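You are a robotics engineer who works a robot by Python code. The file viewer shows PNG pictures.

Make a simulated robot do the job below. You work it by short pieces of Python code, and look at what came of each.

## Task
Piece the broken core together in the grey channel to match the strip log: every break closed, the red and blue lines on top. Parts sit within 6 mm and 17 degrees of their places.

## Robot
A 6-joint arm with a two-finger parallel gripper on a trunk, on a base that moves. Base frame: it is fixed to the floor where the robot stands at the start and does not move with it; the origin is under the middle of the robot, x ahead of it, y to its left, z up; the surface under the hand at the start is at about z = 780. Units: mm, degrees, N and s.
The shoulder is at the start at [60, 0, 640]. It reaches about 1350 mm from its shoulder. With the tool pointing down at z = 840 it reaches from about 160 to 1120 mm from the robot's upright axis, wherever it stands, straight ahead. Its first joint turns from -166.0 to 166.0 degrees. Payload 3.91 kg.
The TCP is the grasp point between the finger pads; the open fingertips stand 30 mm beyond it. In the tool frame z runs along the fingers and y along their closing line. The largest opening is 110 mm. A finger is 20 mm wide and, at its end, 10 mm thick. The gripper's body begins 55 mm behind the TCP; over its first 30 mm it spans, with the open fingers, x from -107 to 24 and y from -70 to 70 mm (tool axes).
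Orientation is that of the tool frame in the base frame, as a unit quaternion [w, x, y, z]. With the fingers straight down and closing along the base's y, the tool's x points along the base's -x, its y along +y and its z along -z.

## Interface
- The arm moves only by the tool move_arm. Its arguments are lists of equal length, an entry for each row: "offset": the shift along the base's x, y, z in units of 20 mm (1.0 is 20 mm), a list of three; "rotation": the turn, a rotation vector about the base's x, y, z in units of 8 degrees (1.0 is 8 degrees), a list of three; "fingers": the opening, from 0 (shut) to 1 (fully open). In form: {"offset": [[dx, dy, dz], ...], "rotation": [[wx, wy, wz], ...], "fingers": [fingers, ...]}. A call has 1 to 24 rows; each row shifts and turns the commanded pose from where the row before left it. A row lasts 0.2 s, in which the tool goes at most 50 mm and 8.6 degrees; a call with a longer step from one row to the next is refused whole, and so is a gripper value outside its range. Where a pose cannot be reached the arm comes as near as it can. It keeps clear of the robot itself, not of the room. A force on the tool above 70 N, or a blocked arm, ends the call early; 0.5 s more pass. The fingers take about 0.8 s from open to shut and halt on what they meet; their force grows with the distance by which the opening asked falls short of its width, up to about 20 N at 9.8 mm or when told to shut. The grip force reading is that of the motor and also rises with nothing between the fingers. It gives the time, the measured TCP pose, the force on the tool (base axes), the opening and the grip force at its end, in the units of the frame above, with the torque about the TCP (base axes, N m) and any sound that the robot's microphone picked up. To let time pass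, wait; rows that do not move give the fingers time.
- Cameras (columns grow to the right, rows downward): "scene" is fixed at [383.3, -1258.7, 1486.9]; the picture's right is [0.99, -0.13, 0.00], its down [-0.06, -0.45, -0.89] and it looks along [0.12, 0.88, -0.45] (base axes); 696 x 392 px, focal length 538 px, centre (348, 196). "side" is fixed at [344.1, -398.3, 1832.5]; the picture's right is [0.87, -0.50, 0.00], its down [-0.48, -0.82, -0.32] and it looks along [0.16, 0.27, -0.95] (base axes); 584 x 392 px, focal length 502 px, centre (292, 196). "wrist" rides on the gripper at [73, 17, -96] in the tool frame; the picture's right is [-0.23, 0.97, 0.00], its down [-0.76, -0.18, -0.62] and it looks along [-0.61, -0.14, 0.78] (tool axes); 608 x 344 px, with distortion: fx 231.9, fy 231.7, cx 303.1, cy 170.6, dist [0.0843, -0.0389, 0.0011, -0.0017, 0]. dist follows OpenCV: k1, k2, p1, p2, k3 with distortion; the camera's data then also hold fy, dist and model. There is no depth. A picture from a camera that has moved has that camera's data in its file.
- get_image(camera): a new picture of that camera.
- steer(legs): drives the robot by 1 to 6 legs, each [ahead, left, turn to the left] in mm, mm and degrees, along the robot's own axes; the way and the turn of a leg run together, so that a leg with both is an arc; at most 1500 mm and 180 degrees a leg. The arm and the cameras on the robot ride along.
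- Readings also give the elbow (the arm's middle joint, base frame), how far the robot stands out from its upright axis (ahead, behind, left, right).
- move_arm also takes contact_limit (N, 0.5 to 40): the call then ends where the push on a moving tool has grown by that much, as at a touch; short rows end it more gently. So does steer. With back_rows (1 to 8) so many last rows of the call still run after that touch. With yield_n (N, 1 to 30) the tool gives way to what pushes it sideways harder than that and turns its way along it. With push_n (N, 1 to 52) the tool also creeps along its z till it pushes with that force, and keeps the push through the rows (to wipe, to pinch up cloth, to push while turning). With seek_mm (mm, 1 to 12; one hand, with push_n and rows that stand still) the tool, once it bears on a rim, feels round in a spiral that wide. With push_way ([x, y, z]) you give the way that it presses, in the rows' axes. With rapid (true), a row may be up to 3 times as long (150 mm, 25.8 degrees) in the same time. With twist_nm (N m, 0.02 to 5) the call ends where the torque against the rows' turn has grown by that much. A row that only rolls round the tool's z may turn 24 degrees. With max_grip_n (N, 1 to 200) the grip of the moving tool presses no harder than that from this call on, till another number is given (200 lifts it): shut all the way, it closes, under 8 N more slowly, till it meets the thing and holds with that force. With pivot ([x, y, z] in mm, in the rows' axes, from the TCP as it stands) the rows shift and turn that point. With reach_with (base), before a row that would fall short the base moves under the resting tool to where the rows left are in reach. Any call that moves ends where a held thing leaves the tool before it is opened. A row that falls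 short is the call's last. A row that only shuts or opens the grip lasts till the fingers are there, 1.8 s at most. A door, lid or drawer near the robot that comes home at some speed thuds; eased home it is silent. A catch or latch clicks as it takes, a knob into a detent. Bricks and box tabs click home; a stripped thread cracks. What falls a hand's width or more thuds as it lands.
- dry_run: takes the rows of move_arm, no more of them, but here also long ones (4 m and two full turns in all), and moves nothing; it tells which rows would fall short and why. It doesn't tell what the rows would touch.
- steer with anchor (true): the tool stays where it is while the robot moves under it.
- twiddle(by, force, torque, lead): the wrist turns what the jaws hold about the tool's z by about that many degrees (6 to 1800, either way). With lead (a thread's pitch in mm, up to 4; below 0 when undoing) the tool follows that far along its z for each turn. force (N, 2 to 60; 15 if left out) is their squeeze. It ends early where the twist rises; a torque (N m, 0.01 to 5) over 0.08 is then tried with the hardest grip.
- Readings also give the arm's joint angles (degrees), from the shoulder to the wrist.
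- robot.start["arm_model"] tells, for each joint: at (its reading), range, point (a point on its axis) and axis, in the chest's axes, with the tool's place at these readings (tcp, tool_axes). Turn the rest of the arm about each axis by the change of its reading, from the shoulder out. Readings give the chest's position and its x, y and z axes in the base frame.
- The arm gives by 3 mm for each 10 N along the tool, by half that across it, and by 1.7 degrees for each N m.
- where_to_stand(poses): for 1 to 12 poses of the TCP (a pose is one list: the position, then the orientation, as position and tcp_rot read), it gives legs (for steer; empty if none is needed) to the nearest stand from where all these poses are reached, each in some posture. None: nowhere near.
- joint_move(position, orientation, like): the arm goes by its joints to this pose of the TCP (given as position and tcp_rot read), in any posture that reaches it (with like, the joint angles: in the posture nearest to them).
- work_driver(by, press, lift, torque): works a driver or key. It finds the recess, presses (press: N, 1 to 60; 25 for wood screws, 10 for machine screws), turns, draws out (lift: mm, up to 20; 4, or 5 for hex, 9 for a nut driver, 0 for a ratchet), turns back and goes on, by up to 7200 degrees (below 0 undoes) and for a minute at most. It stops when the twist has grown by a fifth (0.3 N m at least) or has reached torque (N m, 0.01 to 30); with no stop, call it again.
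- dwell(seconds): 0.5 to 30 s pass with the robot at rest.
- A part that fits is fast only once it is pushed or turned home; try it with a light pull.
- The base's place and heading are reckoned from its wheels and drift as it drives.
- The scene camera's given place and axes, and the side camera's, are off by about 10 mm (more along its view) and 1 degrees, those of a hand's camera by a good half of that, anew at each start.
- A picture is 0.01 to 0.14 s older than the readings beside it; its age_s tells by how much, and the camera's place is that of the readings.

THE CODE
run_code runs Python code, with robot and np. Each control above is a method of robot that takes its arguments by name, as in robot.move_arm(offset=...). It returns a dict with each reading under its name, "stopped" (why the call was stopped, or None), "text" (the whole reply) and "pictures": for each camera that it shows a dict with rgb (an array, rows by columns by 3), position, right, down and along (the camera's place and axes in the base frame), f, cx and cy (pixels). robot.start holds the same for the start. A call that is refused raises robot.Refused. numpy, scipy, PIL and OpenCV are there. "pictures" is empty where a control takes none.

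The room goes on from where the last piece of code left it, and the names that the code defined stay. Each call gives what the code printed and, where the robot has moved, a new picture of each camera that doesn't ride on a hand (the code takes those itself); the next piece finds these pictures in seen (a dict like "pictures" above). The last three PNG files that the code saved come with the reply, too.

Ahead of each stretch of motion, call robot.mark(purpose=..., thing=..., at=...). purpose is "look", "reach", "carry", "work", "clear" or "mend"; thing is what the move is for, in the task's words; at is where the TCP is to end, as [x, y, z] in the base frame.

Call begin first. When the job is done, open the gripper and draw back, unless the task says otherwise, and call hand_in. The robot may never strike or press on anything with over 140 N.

Request:
begin()

```text
The code runs in /workdir/runs/start0.
clock: 0.0
position: [514.7, 296.2, 1116.5]
tcp_rot: [0.0, 0.001, 1.0, -0.001]
wrist_force: [-1.0, 0.1, -0.4]
wrist_torque: [-0.02, 0.01, 0.03]
grip_width: 109.8
gripper_force: 0.0
joint angles: [-33.1, -4.7, 0.0, 90.2, -0.1, 94.4, 33.1]
elbow: [57.7, -3.0, 1233.5]
robot x, y, heading: [0.7, -0.9, -0.0]
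stands out: [635.0, 305.0, 366.0, 305.0]
chest position: [61.7, 0.4, 639.2]
chest axes: [[1.0, 0.0, -0.0023], [0.0, 1.0, -0.0009], [0.0023, 0.0009, 1.0]]
at 0 s; pictures: scene, side
```

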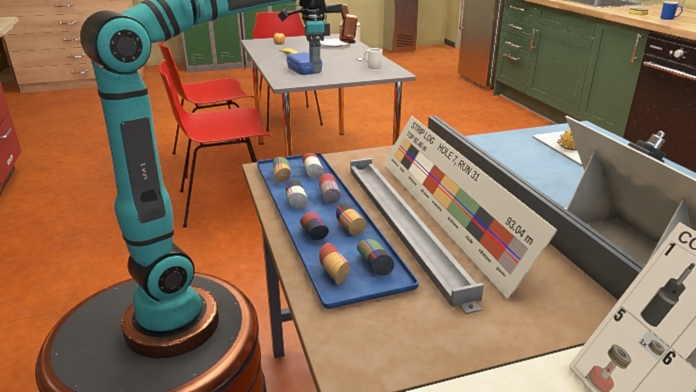

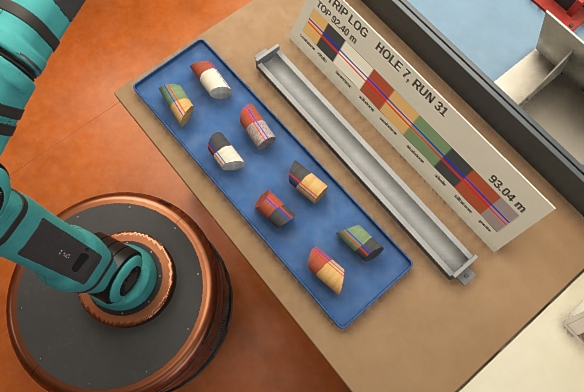

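```python
from PIL import Image
import cv2, os
print(os.getcwd())
print(robot.start.keys())
print(robot.start['arm_model'])
P=robot.start['pictures']
for k,v in P.items():
    print(k,{a:b for a,b in v.items() if a!='rgb'})
w=robot.get_image('wrist')
print(w.keys())
print(w['text'])
w0=w['pictures']['wrist']
print({a:b for a,b in w0.items() if a!='rgb'})
def save(rgb,name,s=3,box=None):
    im=Image.fromarray(np.asarray(rgb).astype(np.uint8))
    if box: im=im.crop(box)
    im=im.resize((int(im.width*s),int(im.height*s)),Image.LANCZOS); im.save(name)
save(P['scene']['rgb'],'scene0.png',4,(230,100,580,330))
save(P['side']['rgb'],'side0.png',3,(100,0,584,350))
save(w0['rgb'],'wrist0.png',2.5)
```

```text
/workdir/runs/start0
dict_keys(['stopped', 'text', 'clock', 'position', 'tcp_rot', 'wrist_force', 'wrist_torque', 'grip_width', 'gripper_force', 'joint angles', 'elbow', 'robot x, y, heading', 'stands out', 'chest position', 'chest axes', 'pictures', 'arm_model'])
{'at': [-33.1, -4.67, 0.0, 90.17, -0.06, 94.42, 33.08], 'range': [[-164.0, 164.0], [-84.0, 118.0], [0.0, 0.0], [2.0, 147.0], [-164.0, 164.0], [-115.0, 115.0], [-172.0, 172.0]], 'point': [[-1.1, -0.4, -149.3], [-1.5, -0.6, 0.7], [-14.0, -8.6, 177.9], [-4.7, -2.3, 595.3], [138.4, 91.0, 655.5], [449.1, 293.5, 685.5], [449.3, 293.6, 615.5]], 'axis': [[0.0023, 0.0009, -1.0], [-0.5461, 0.8377, -0.0005], [0.0, 0.0, 0.0], [-0.5461, 0.8377, -0.0005], [0.835, 0.5443, 0.0808], [-0.546, 0.8378, -0.0016], [0.004, 0.0008, -1.0]], 'slides': [False, False, False, False, False, False, False], 'tcp': [449.9, 293.7, 480.5], 'tool_axes': [[-1.0, -0.0002, -0.004], [-0.0002, 1.0, 0.0007], [0.004, 0.0008, -1.0]]}
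scene {'position': array([  383.3, -1258.7,  1486.9]), 'right': array([ 0.9915, -0.13  ,  0.    ]), 'down': array([-0.0589, -0.4492, -0.8915]), 'along': array([ 0.1159,  0.8839, -0.4531]), 'f': 538.5, 'cx': 348.0, 'cy': 196.0, 'age_s': 0.065}
wrist {'position': array([ 441.7,  313.4, 1213.1]), 'right': array([ 0.2271,  0.9739, -0.0014]), 'down': array([ 0.762 , -0.1768,  0.623 ]), 'along': array([ 0.6065, -0.1425, -0.7822]), 'f': 231.9, 'cx': 303.1, 'cy': 170.6, 'fy': 231.7, 'dist': array([ 0.0843, -0.0389,  0.0011, -0.0017,  0.    ]), 'model': 'radial', 'age_s': 0.028}
side {'position': array([ 344.1, -398.3, 1832.5]), 'right': array([ 0.8652, -0.5014,  0.    ]), 'down': array([-0.4756, -0.8207, -0.3167]), 'along': array([ 0.1588,  0.274 , -0.9485]), 'f': 502.0, 'cx': 292.0, 'cy': 196.0, 'age_s': 0.062}
Traceback (most recent call last):
  File "code1", line 10, in <module>
    w=robot.get_image('wrist')
TypeError: Robot.__getattr__.<locals>.call() takes 0 positional arguments but 1 was given
at 0 s; pictures: none, as the robot has not moved
```

```python
w=robot.get_image(camera='wrist')
print(w.keys())
print(w['text'])
w0=w['pictures']['wrist']
print({a:b for a,b in w0.items() if a!='rgb'})
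def save(rgb,name,s=3,box=None):
    im=Image.fromarray(np.asarray(rgb).astype(np.uint8))
    if box: im=im.crop(box)
    im=im.resize((int(im.width*s),int(im.height*s)),Image.LANCZOS); im.save(name)
save(P['scene']['rgb'],'scene0.png',4,(230,100,580,330))
save(P['side']['rgb'],'side0.png',3,(100,0,584,350))
save(w0['rgb'],'wrist0.png',2.5)
```

```text
dict_keys(['stopped', 'text', 'taken', 'pictures'])
taken
{'position': array([ 441.7,  313.4, 1213.1]), 'right': array([ 0.2271,  0.9739, -0.0014]), 'down': array([ 0.762 , -0.1768,  0.623 ]), 'along': array([ 0.6065, -0.1425, -0.7822]), 'f': 231.9, 'cx': 303.1, 'cy': 170.6, 'fy': 231.7, 'dist': array([ 0.0843, -0.0389,  0.0011, -0.0017,  0.    ]), 'model': 'radial', 'age_s': 0.028}
at 0 s; pictures: scene0.png, side0.png, wrist0.png
```

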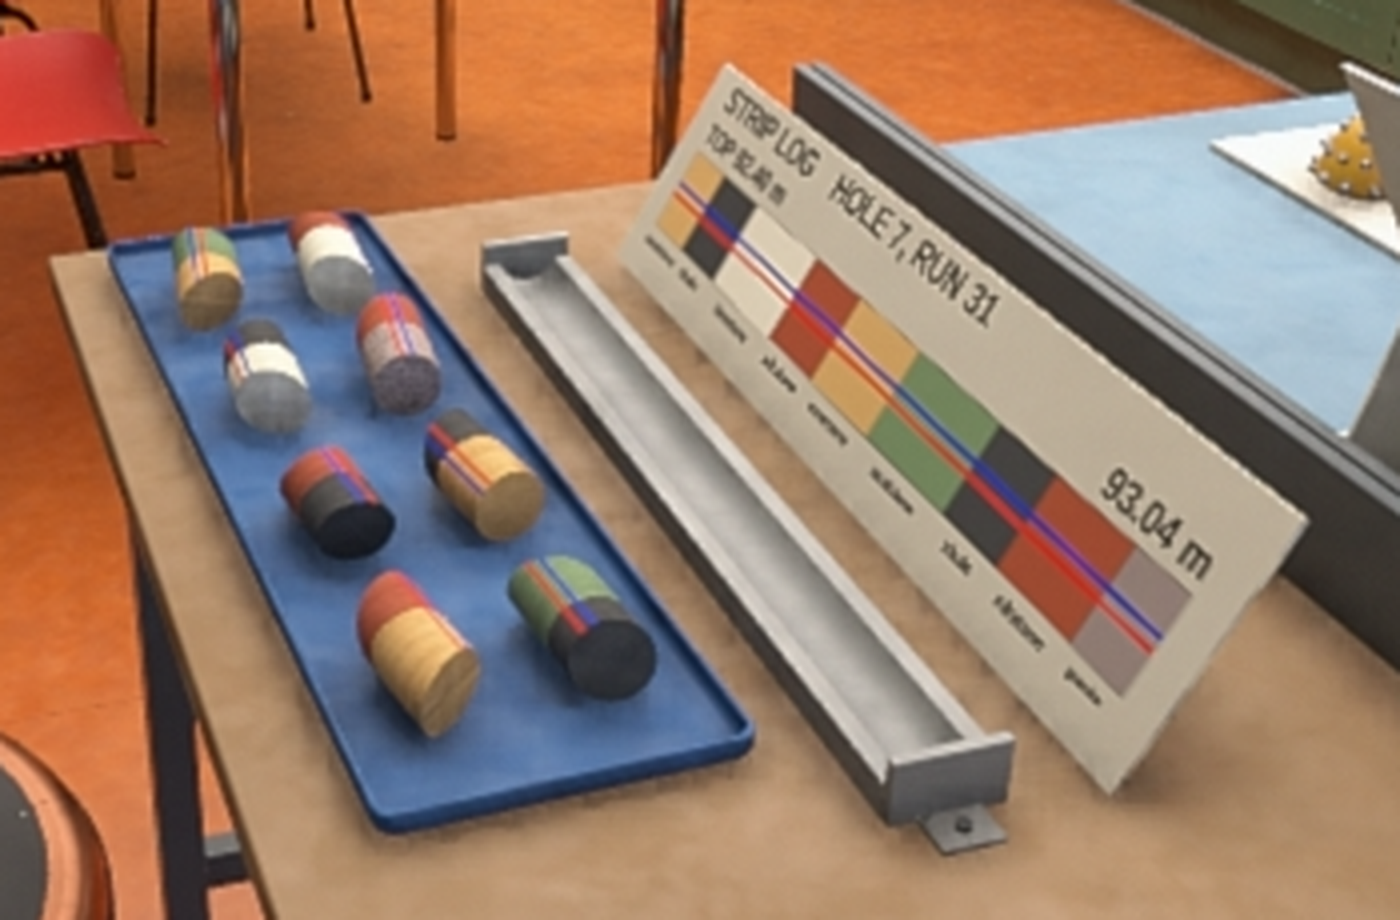

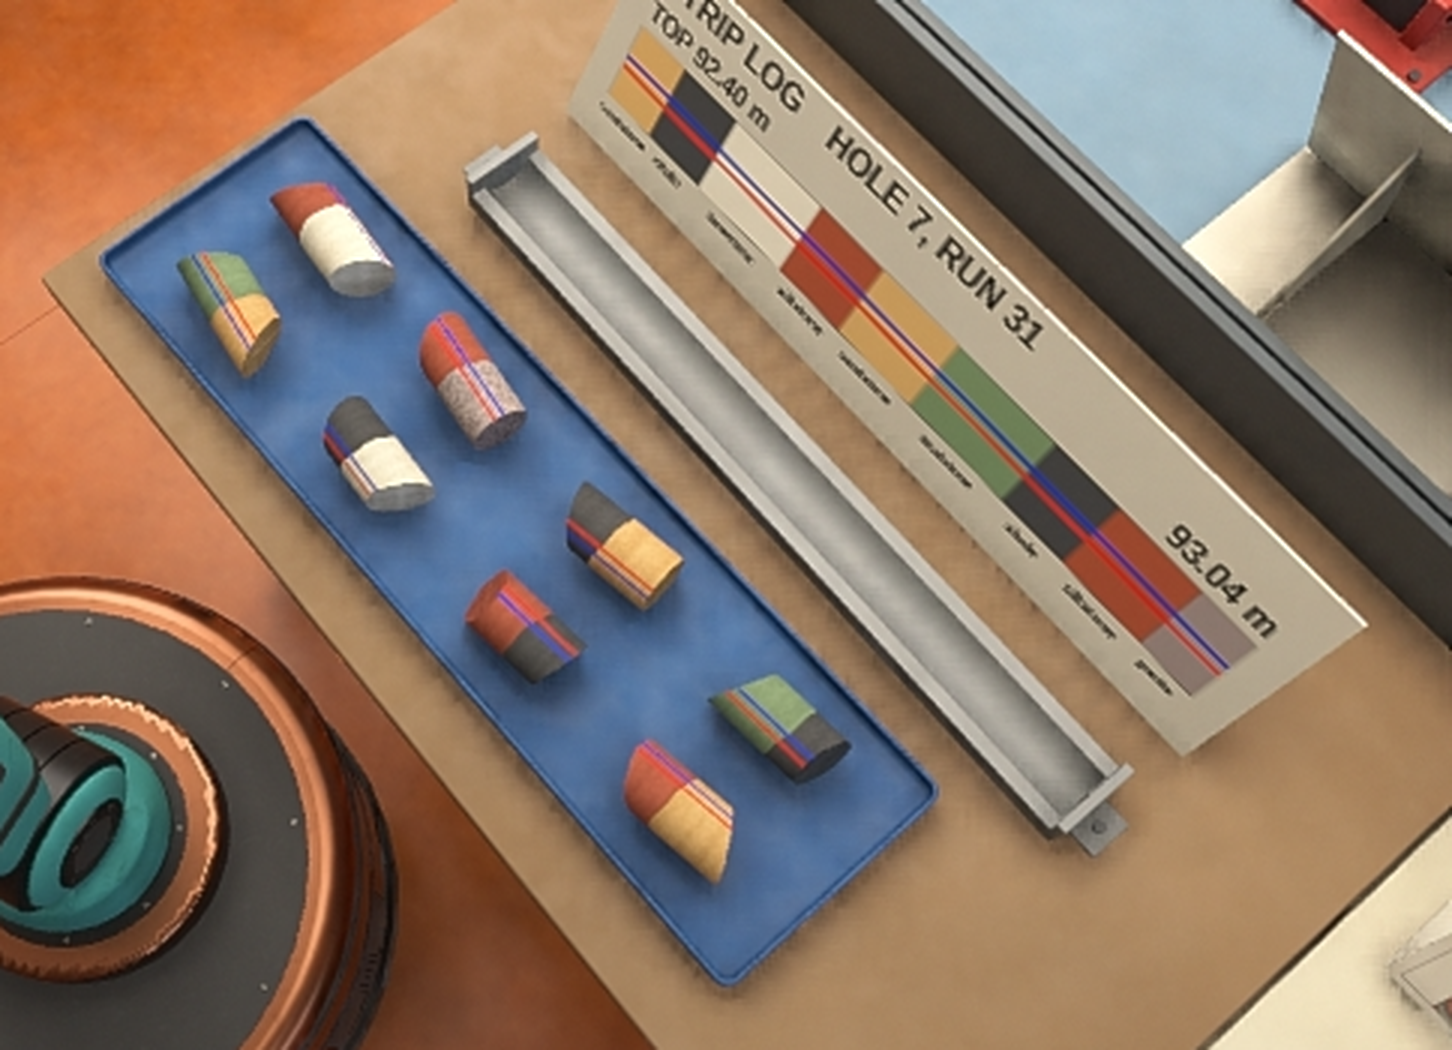

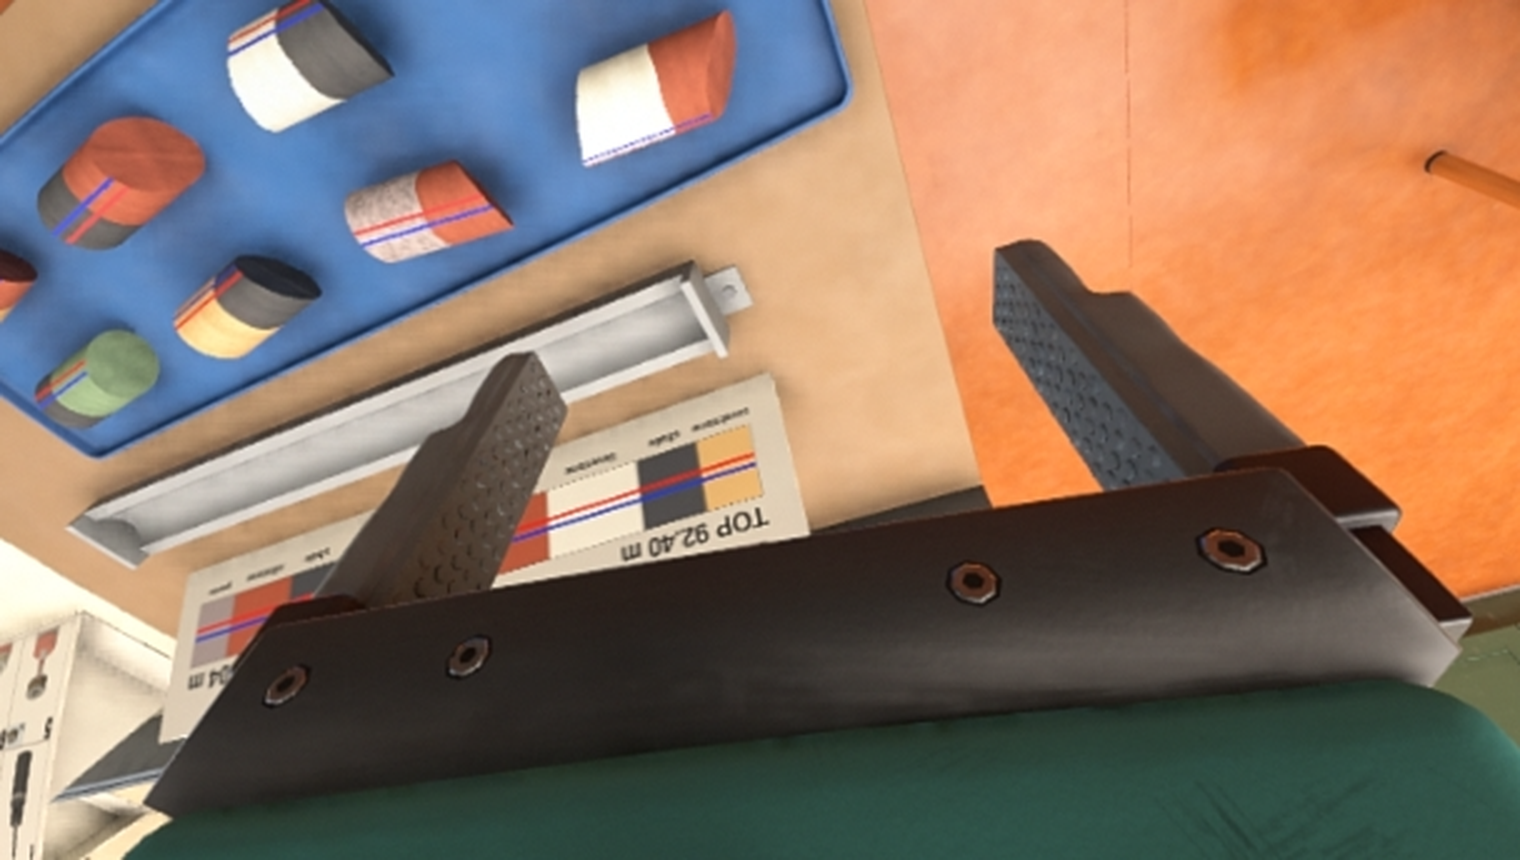

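```python
from PIL import ImageDraw
import pickle
def grid(rgb,name,s,box,step=10,pts=None,lines=None):
    im=Image.fromarray(np.clip(np.asarray(rgb),0,255).astype(np.uint8)).crop(box)
    im=im.resize((int(im.width*s),int(im.height*s)),Image.BICUBIC)
    d=ImageDraw.Draw(im)
    # pixel index u -> (u+0.5-box0)*s
    if step:
        for u in range((box[0]//step+1)*step,box[2],step):
            x=(u+0.5-box[0])*s; d.line([(x,0),(x,8)],fill=(255,255,0)); d.text((x-8,9),str(u),fill=(255,255,0))
            for v in range((box[1]//step+1)*step,box[3],step):
                y=(v+0.5-box[1])*s; d.point([(x,y),(x+1,y),(x-1,y),(x,y+1),(x,y-1)],fill=(0,255,255))
        for v in range((box[1]//step+1)*step,box[3],step):
            y=(v+0.5-box[1])*s; d.line([(0,y),(8,y)],fill=(255,255,0)); d.text((9,y-5),str(v),fill=(255,255,0))
    if pts is not None:
        for p in pts:
            x=(p[0]+0.5-box[0])*s;y=(p[1]+0.5-box[1])*s
            d.ellipse([x-2,y-2,x+2,y+2],outline=(255,0,255))
    if lines is not None:
        for L,c in lines:
            L=np.asarray(L)
            d.line([((p[0]+0.5-box[0])*s,(p[1]+0.5-box[1])*s) for p in L],fill=c)
    if name: im.save(name)
    return im
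def avgimg(cam,n=6):
    ps=[robot.get_image(camera=cam)['pictures'][cam] for i in range(n)]
    p=dict(ps[-1]); st=np.array([q['rgb'] for q in ps]).astype(float); p['rgb']=st.mean(0); p['sd']=st.std(0).mean()
    return p
S0=avgimg('side');C0=avgimg('scene');W0=avgimg('wrist')
print(S0['sd'],C0['sd'],W0['sd'])
grid(S0['rgb'],'a.png',8,(125,30,305,185))
grid(S0['rgb'],'b.png',8,(245,150,420,335))
grid(C0['rgb'],'c.png',8,(250,140,430,315))
```

```text
0.662766205703665 0.6632546553596108 7.049519715615596
at 0 s; pictures: a.png, b.png, c.png
```

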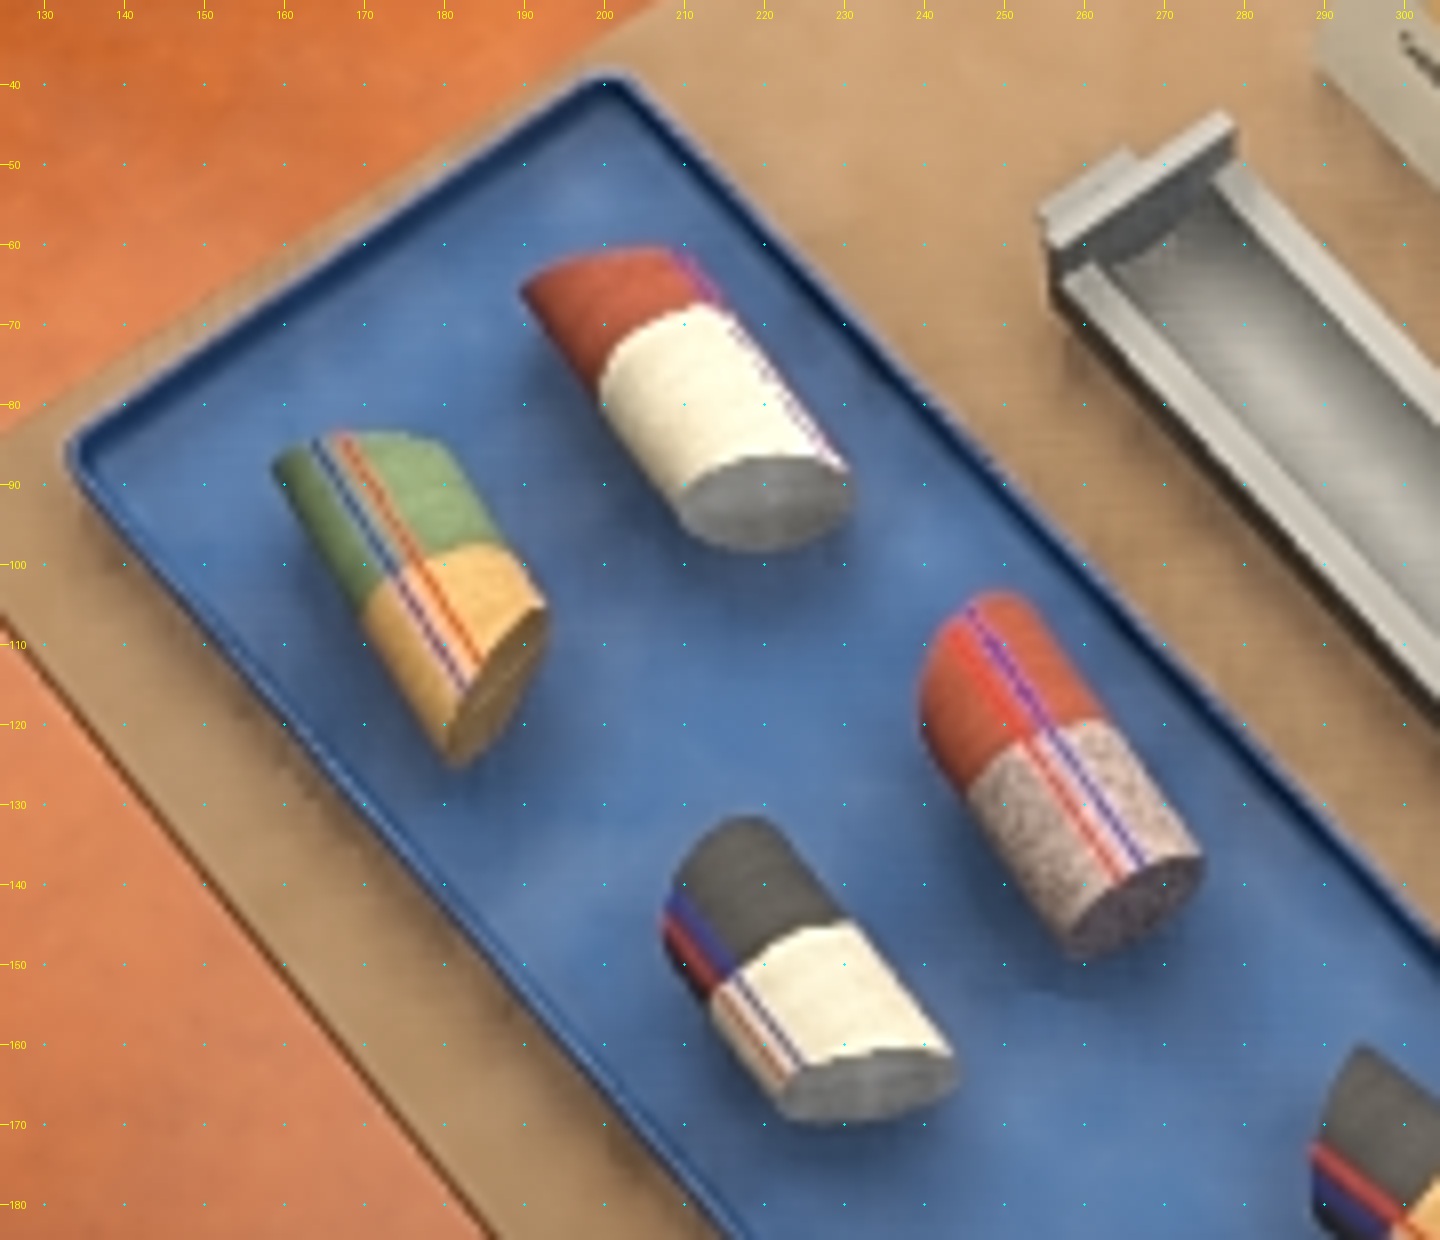

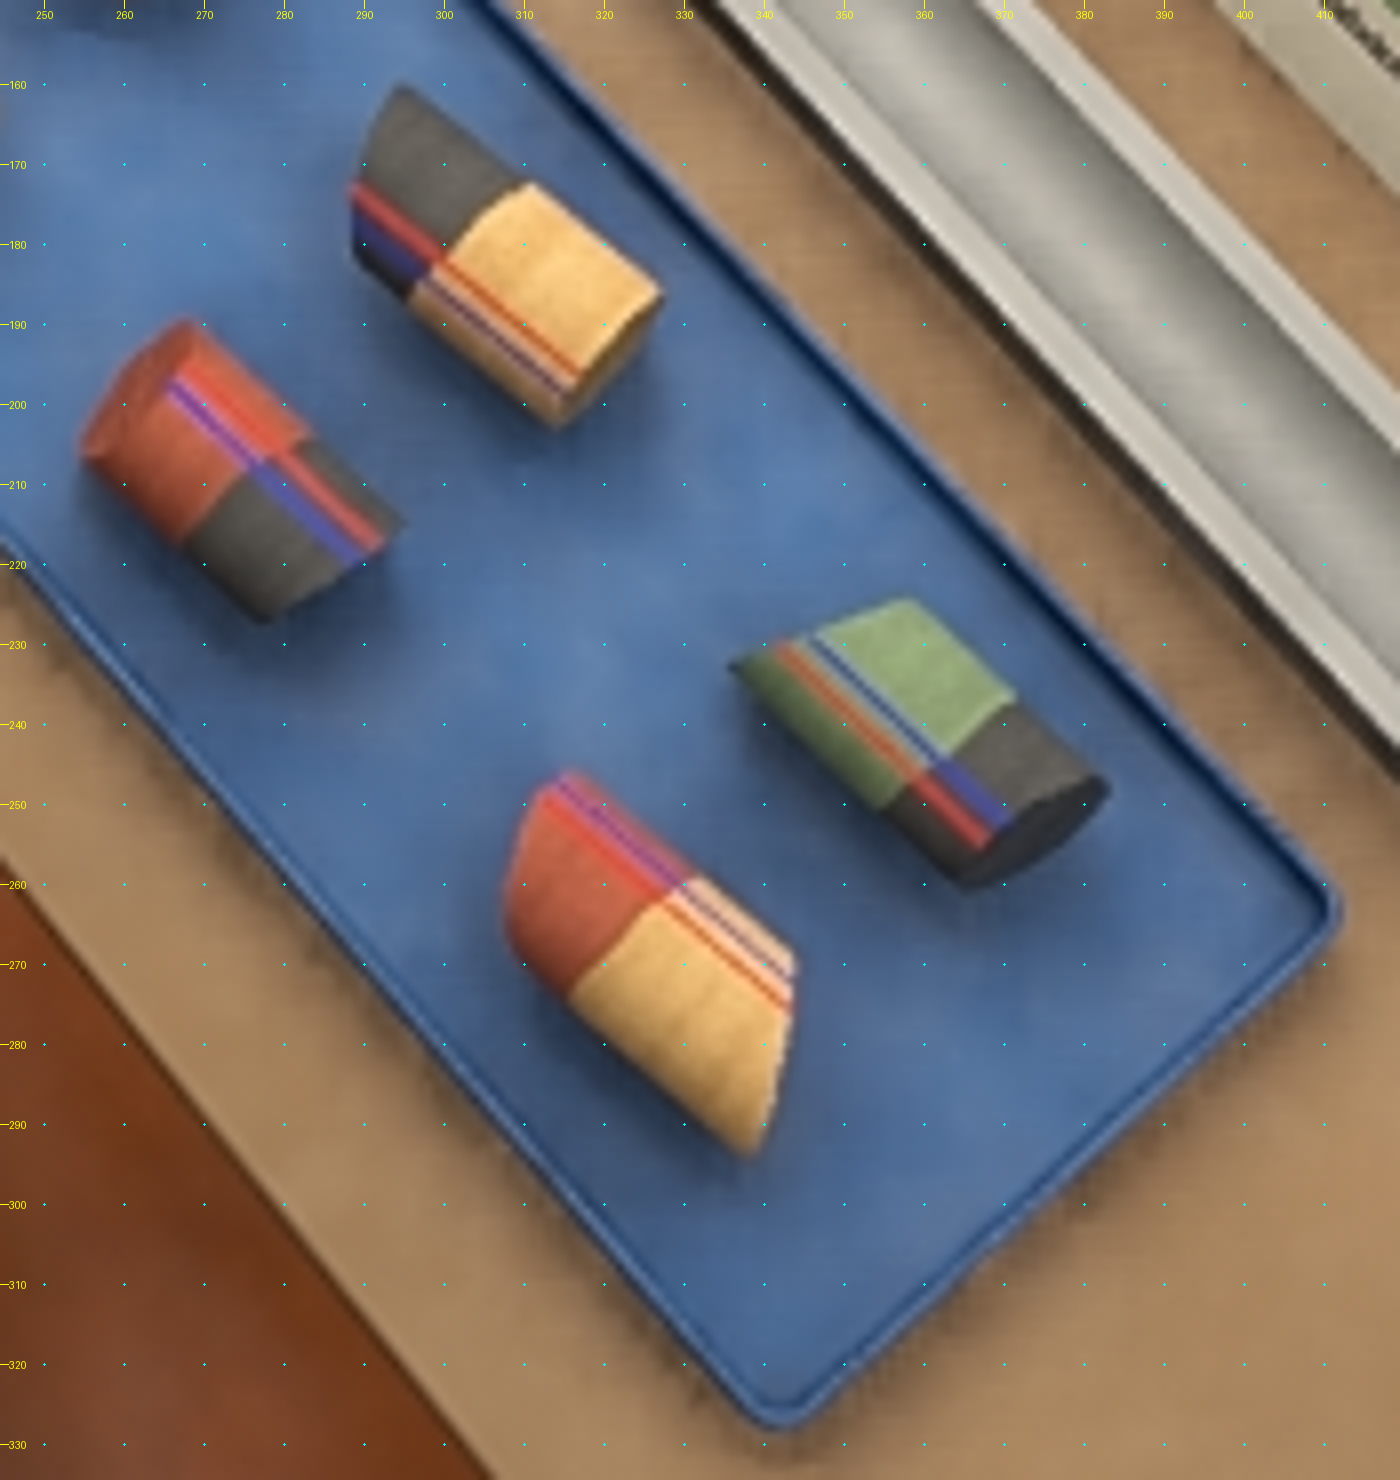

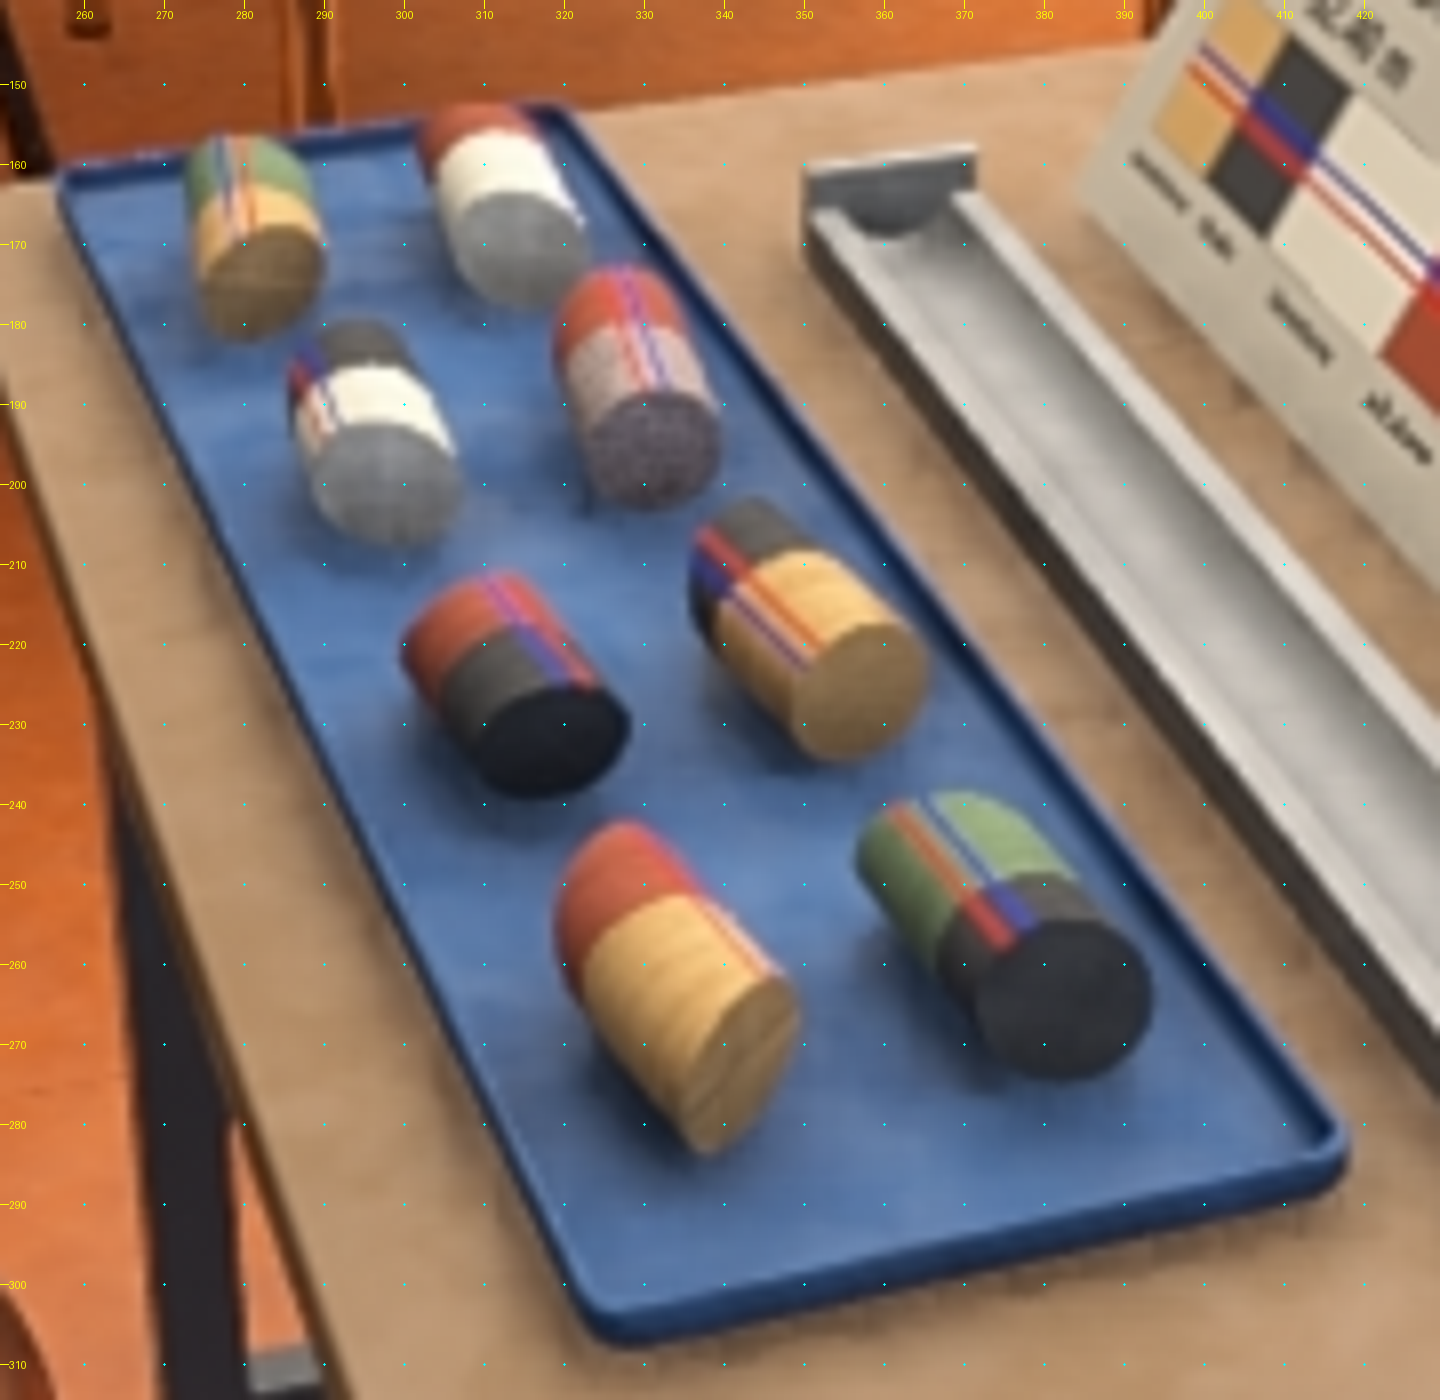

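```python
def hcat(ims,name):
    W=sum(i.width for i in ims);H=max(i.height for i in ims)
    o=Image.new('RGB',(W,H));x=0
    for i in ims:o.paste(i,(x,0));x+=i.width
    if name:o.save(name)
    return o
def vcat(ims,name):
    W=max(i.width for i in ims);H=sum(i.height for i in ims)
    o=Image.new('RGB',(W,H));y=0
    for i in ims:o.paste(i,(0,y));y+=i.height
    if name:o.save(name)
    return o
vcat([hcat([grid(S0['rgb'],None,12,(245,30,305,85),5),grid(S0['rgb'],None,12,(435,240,505,295),5)],None),
hcat([grid(C0['rgb'],None,12,(340,145,400,190),5),grid(C0['rgb'],None,12,(445,275,515,320),5)],None)],'a.png')
grid(W0['rgb'],'b.png',7,(0,0,220,240))
grid(W0['rgb'],'c.png',7,(190,0,410,220))
```

```text
at 0 s; pictures: a.png, b.png, c.png
```

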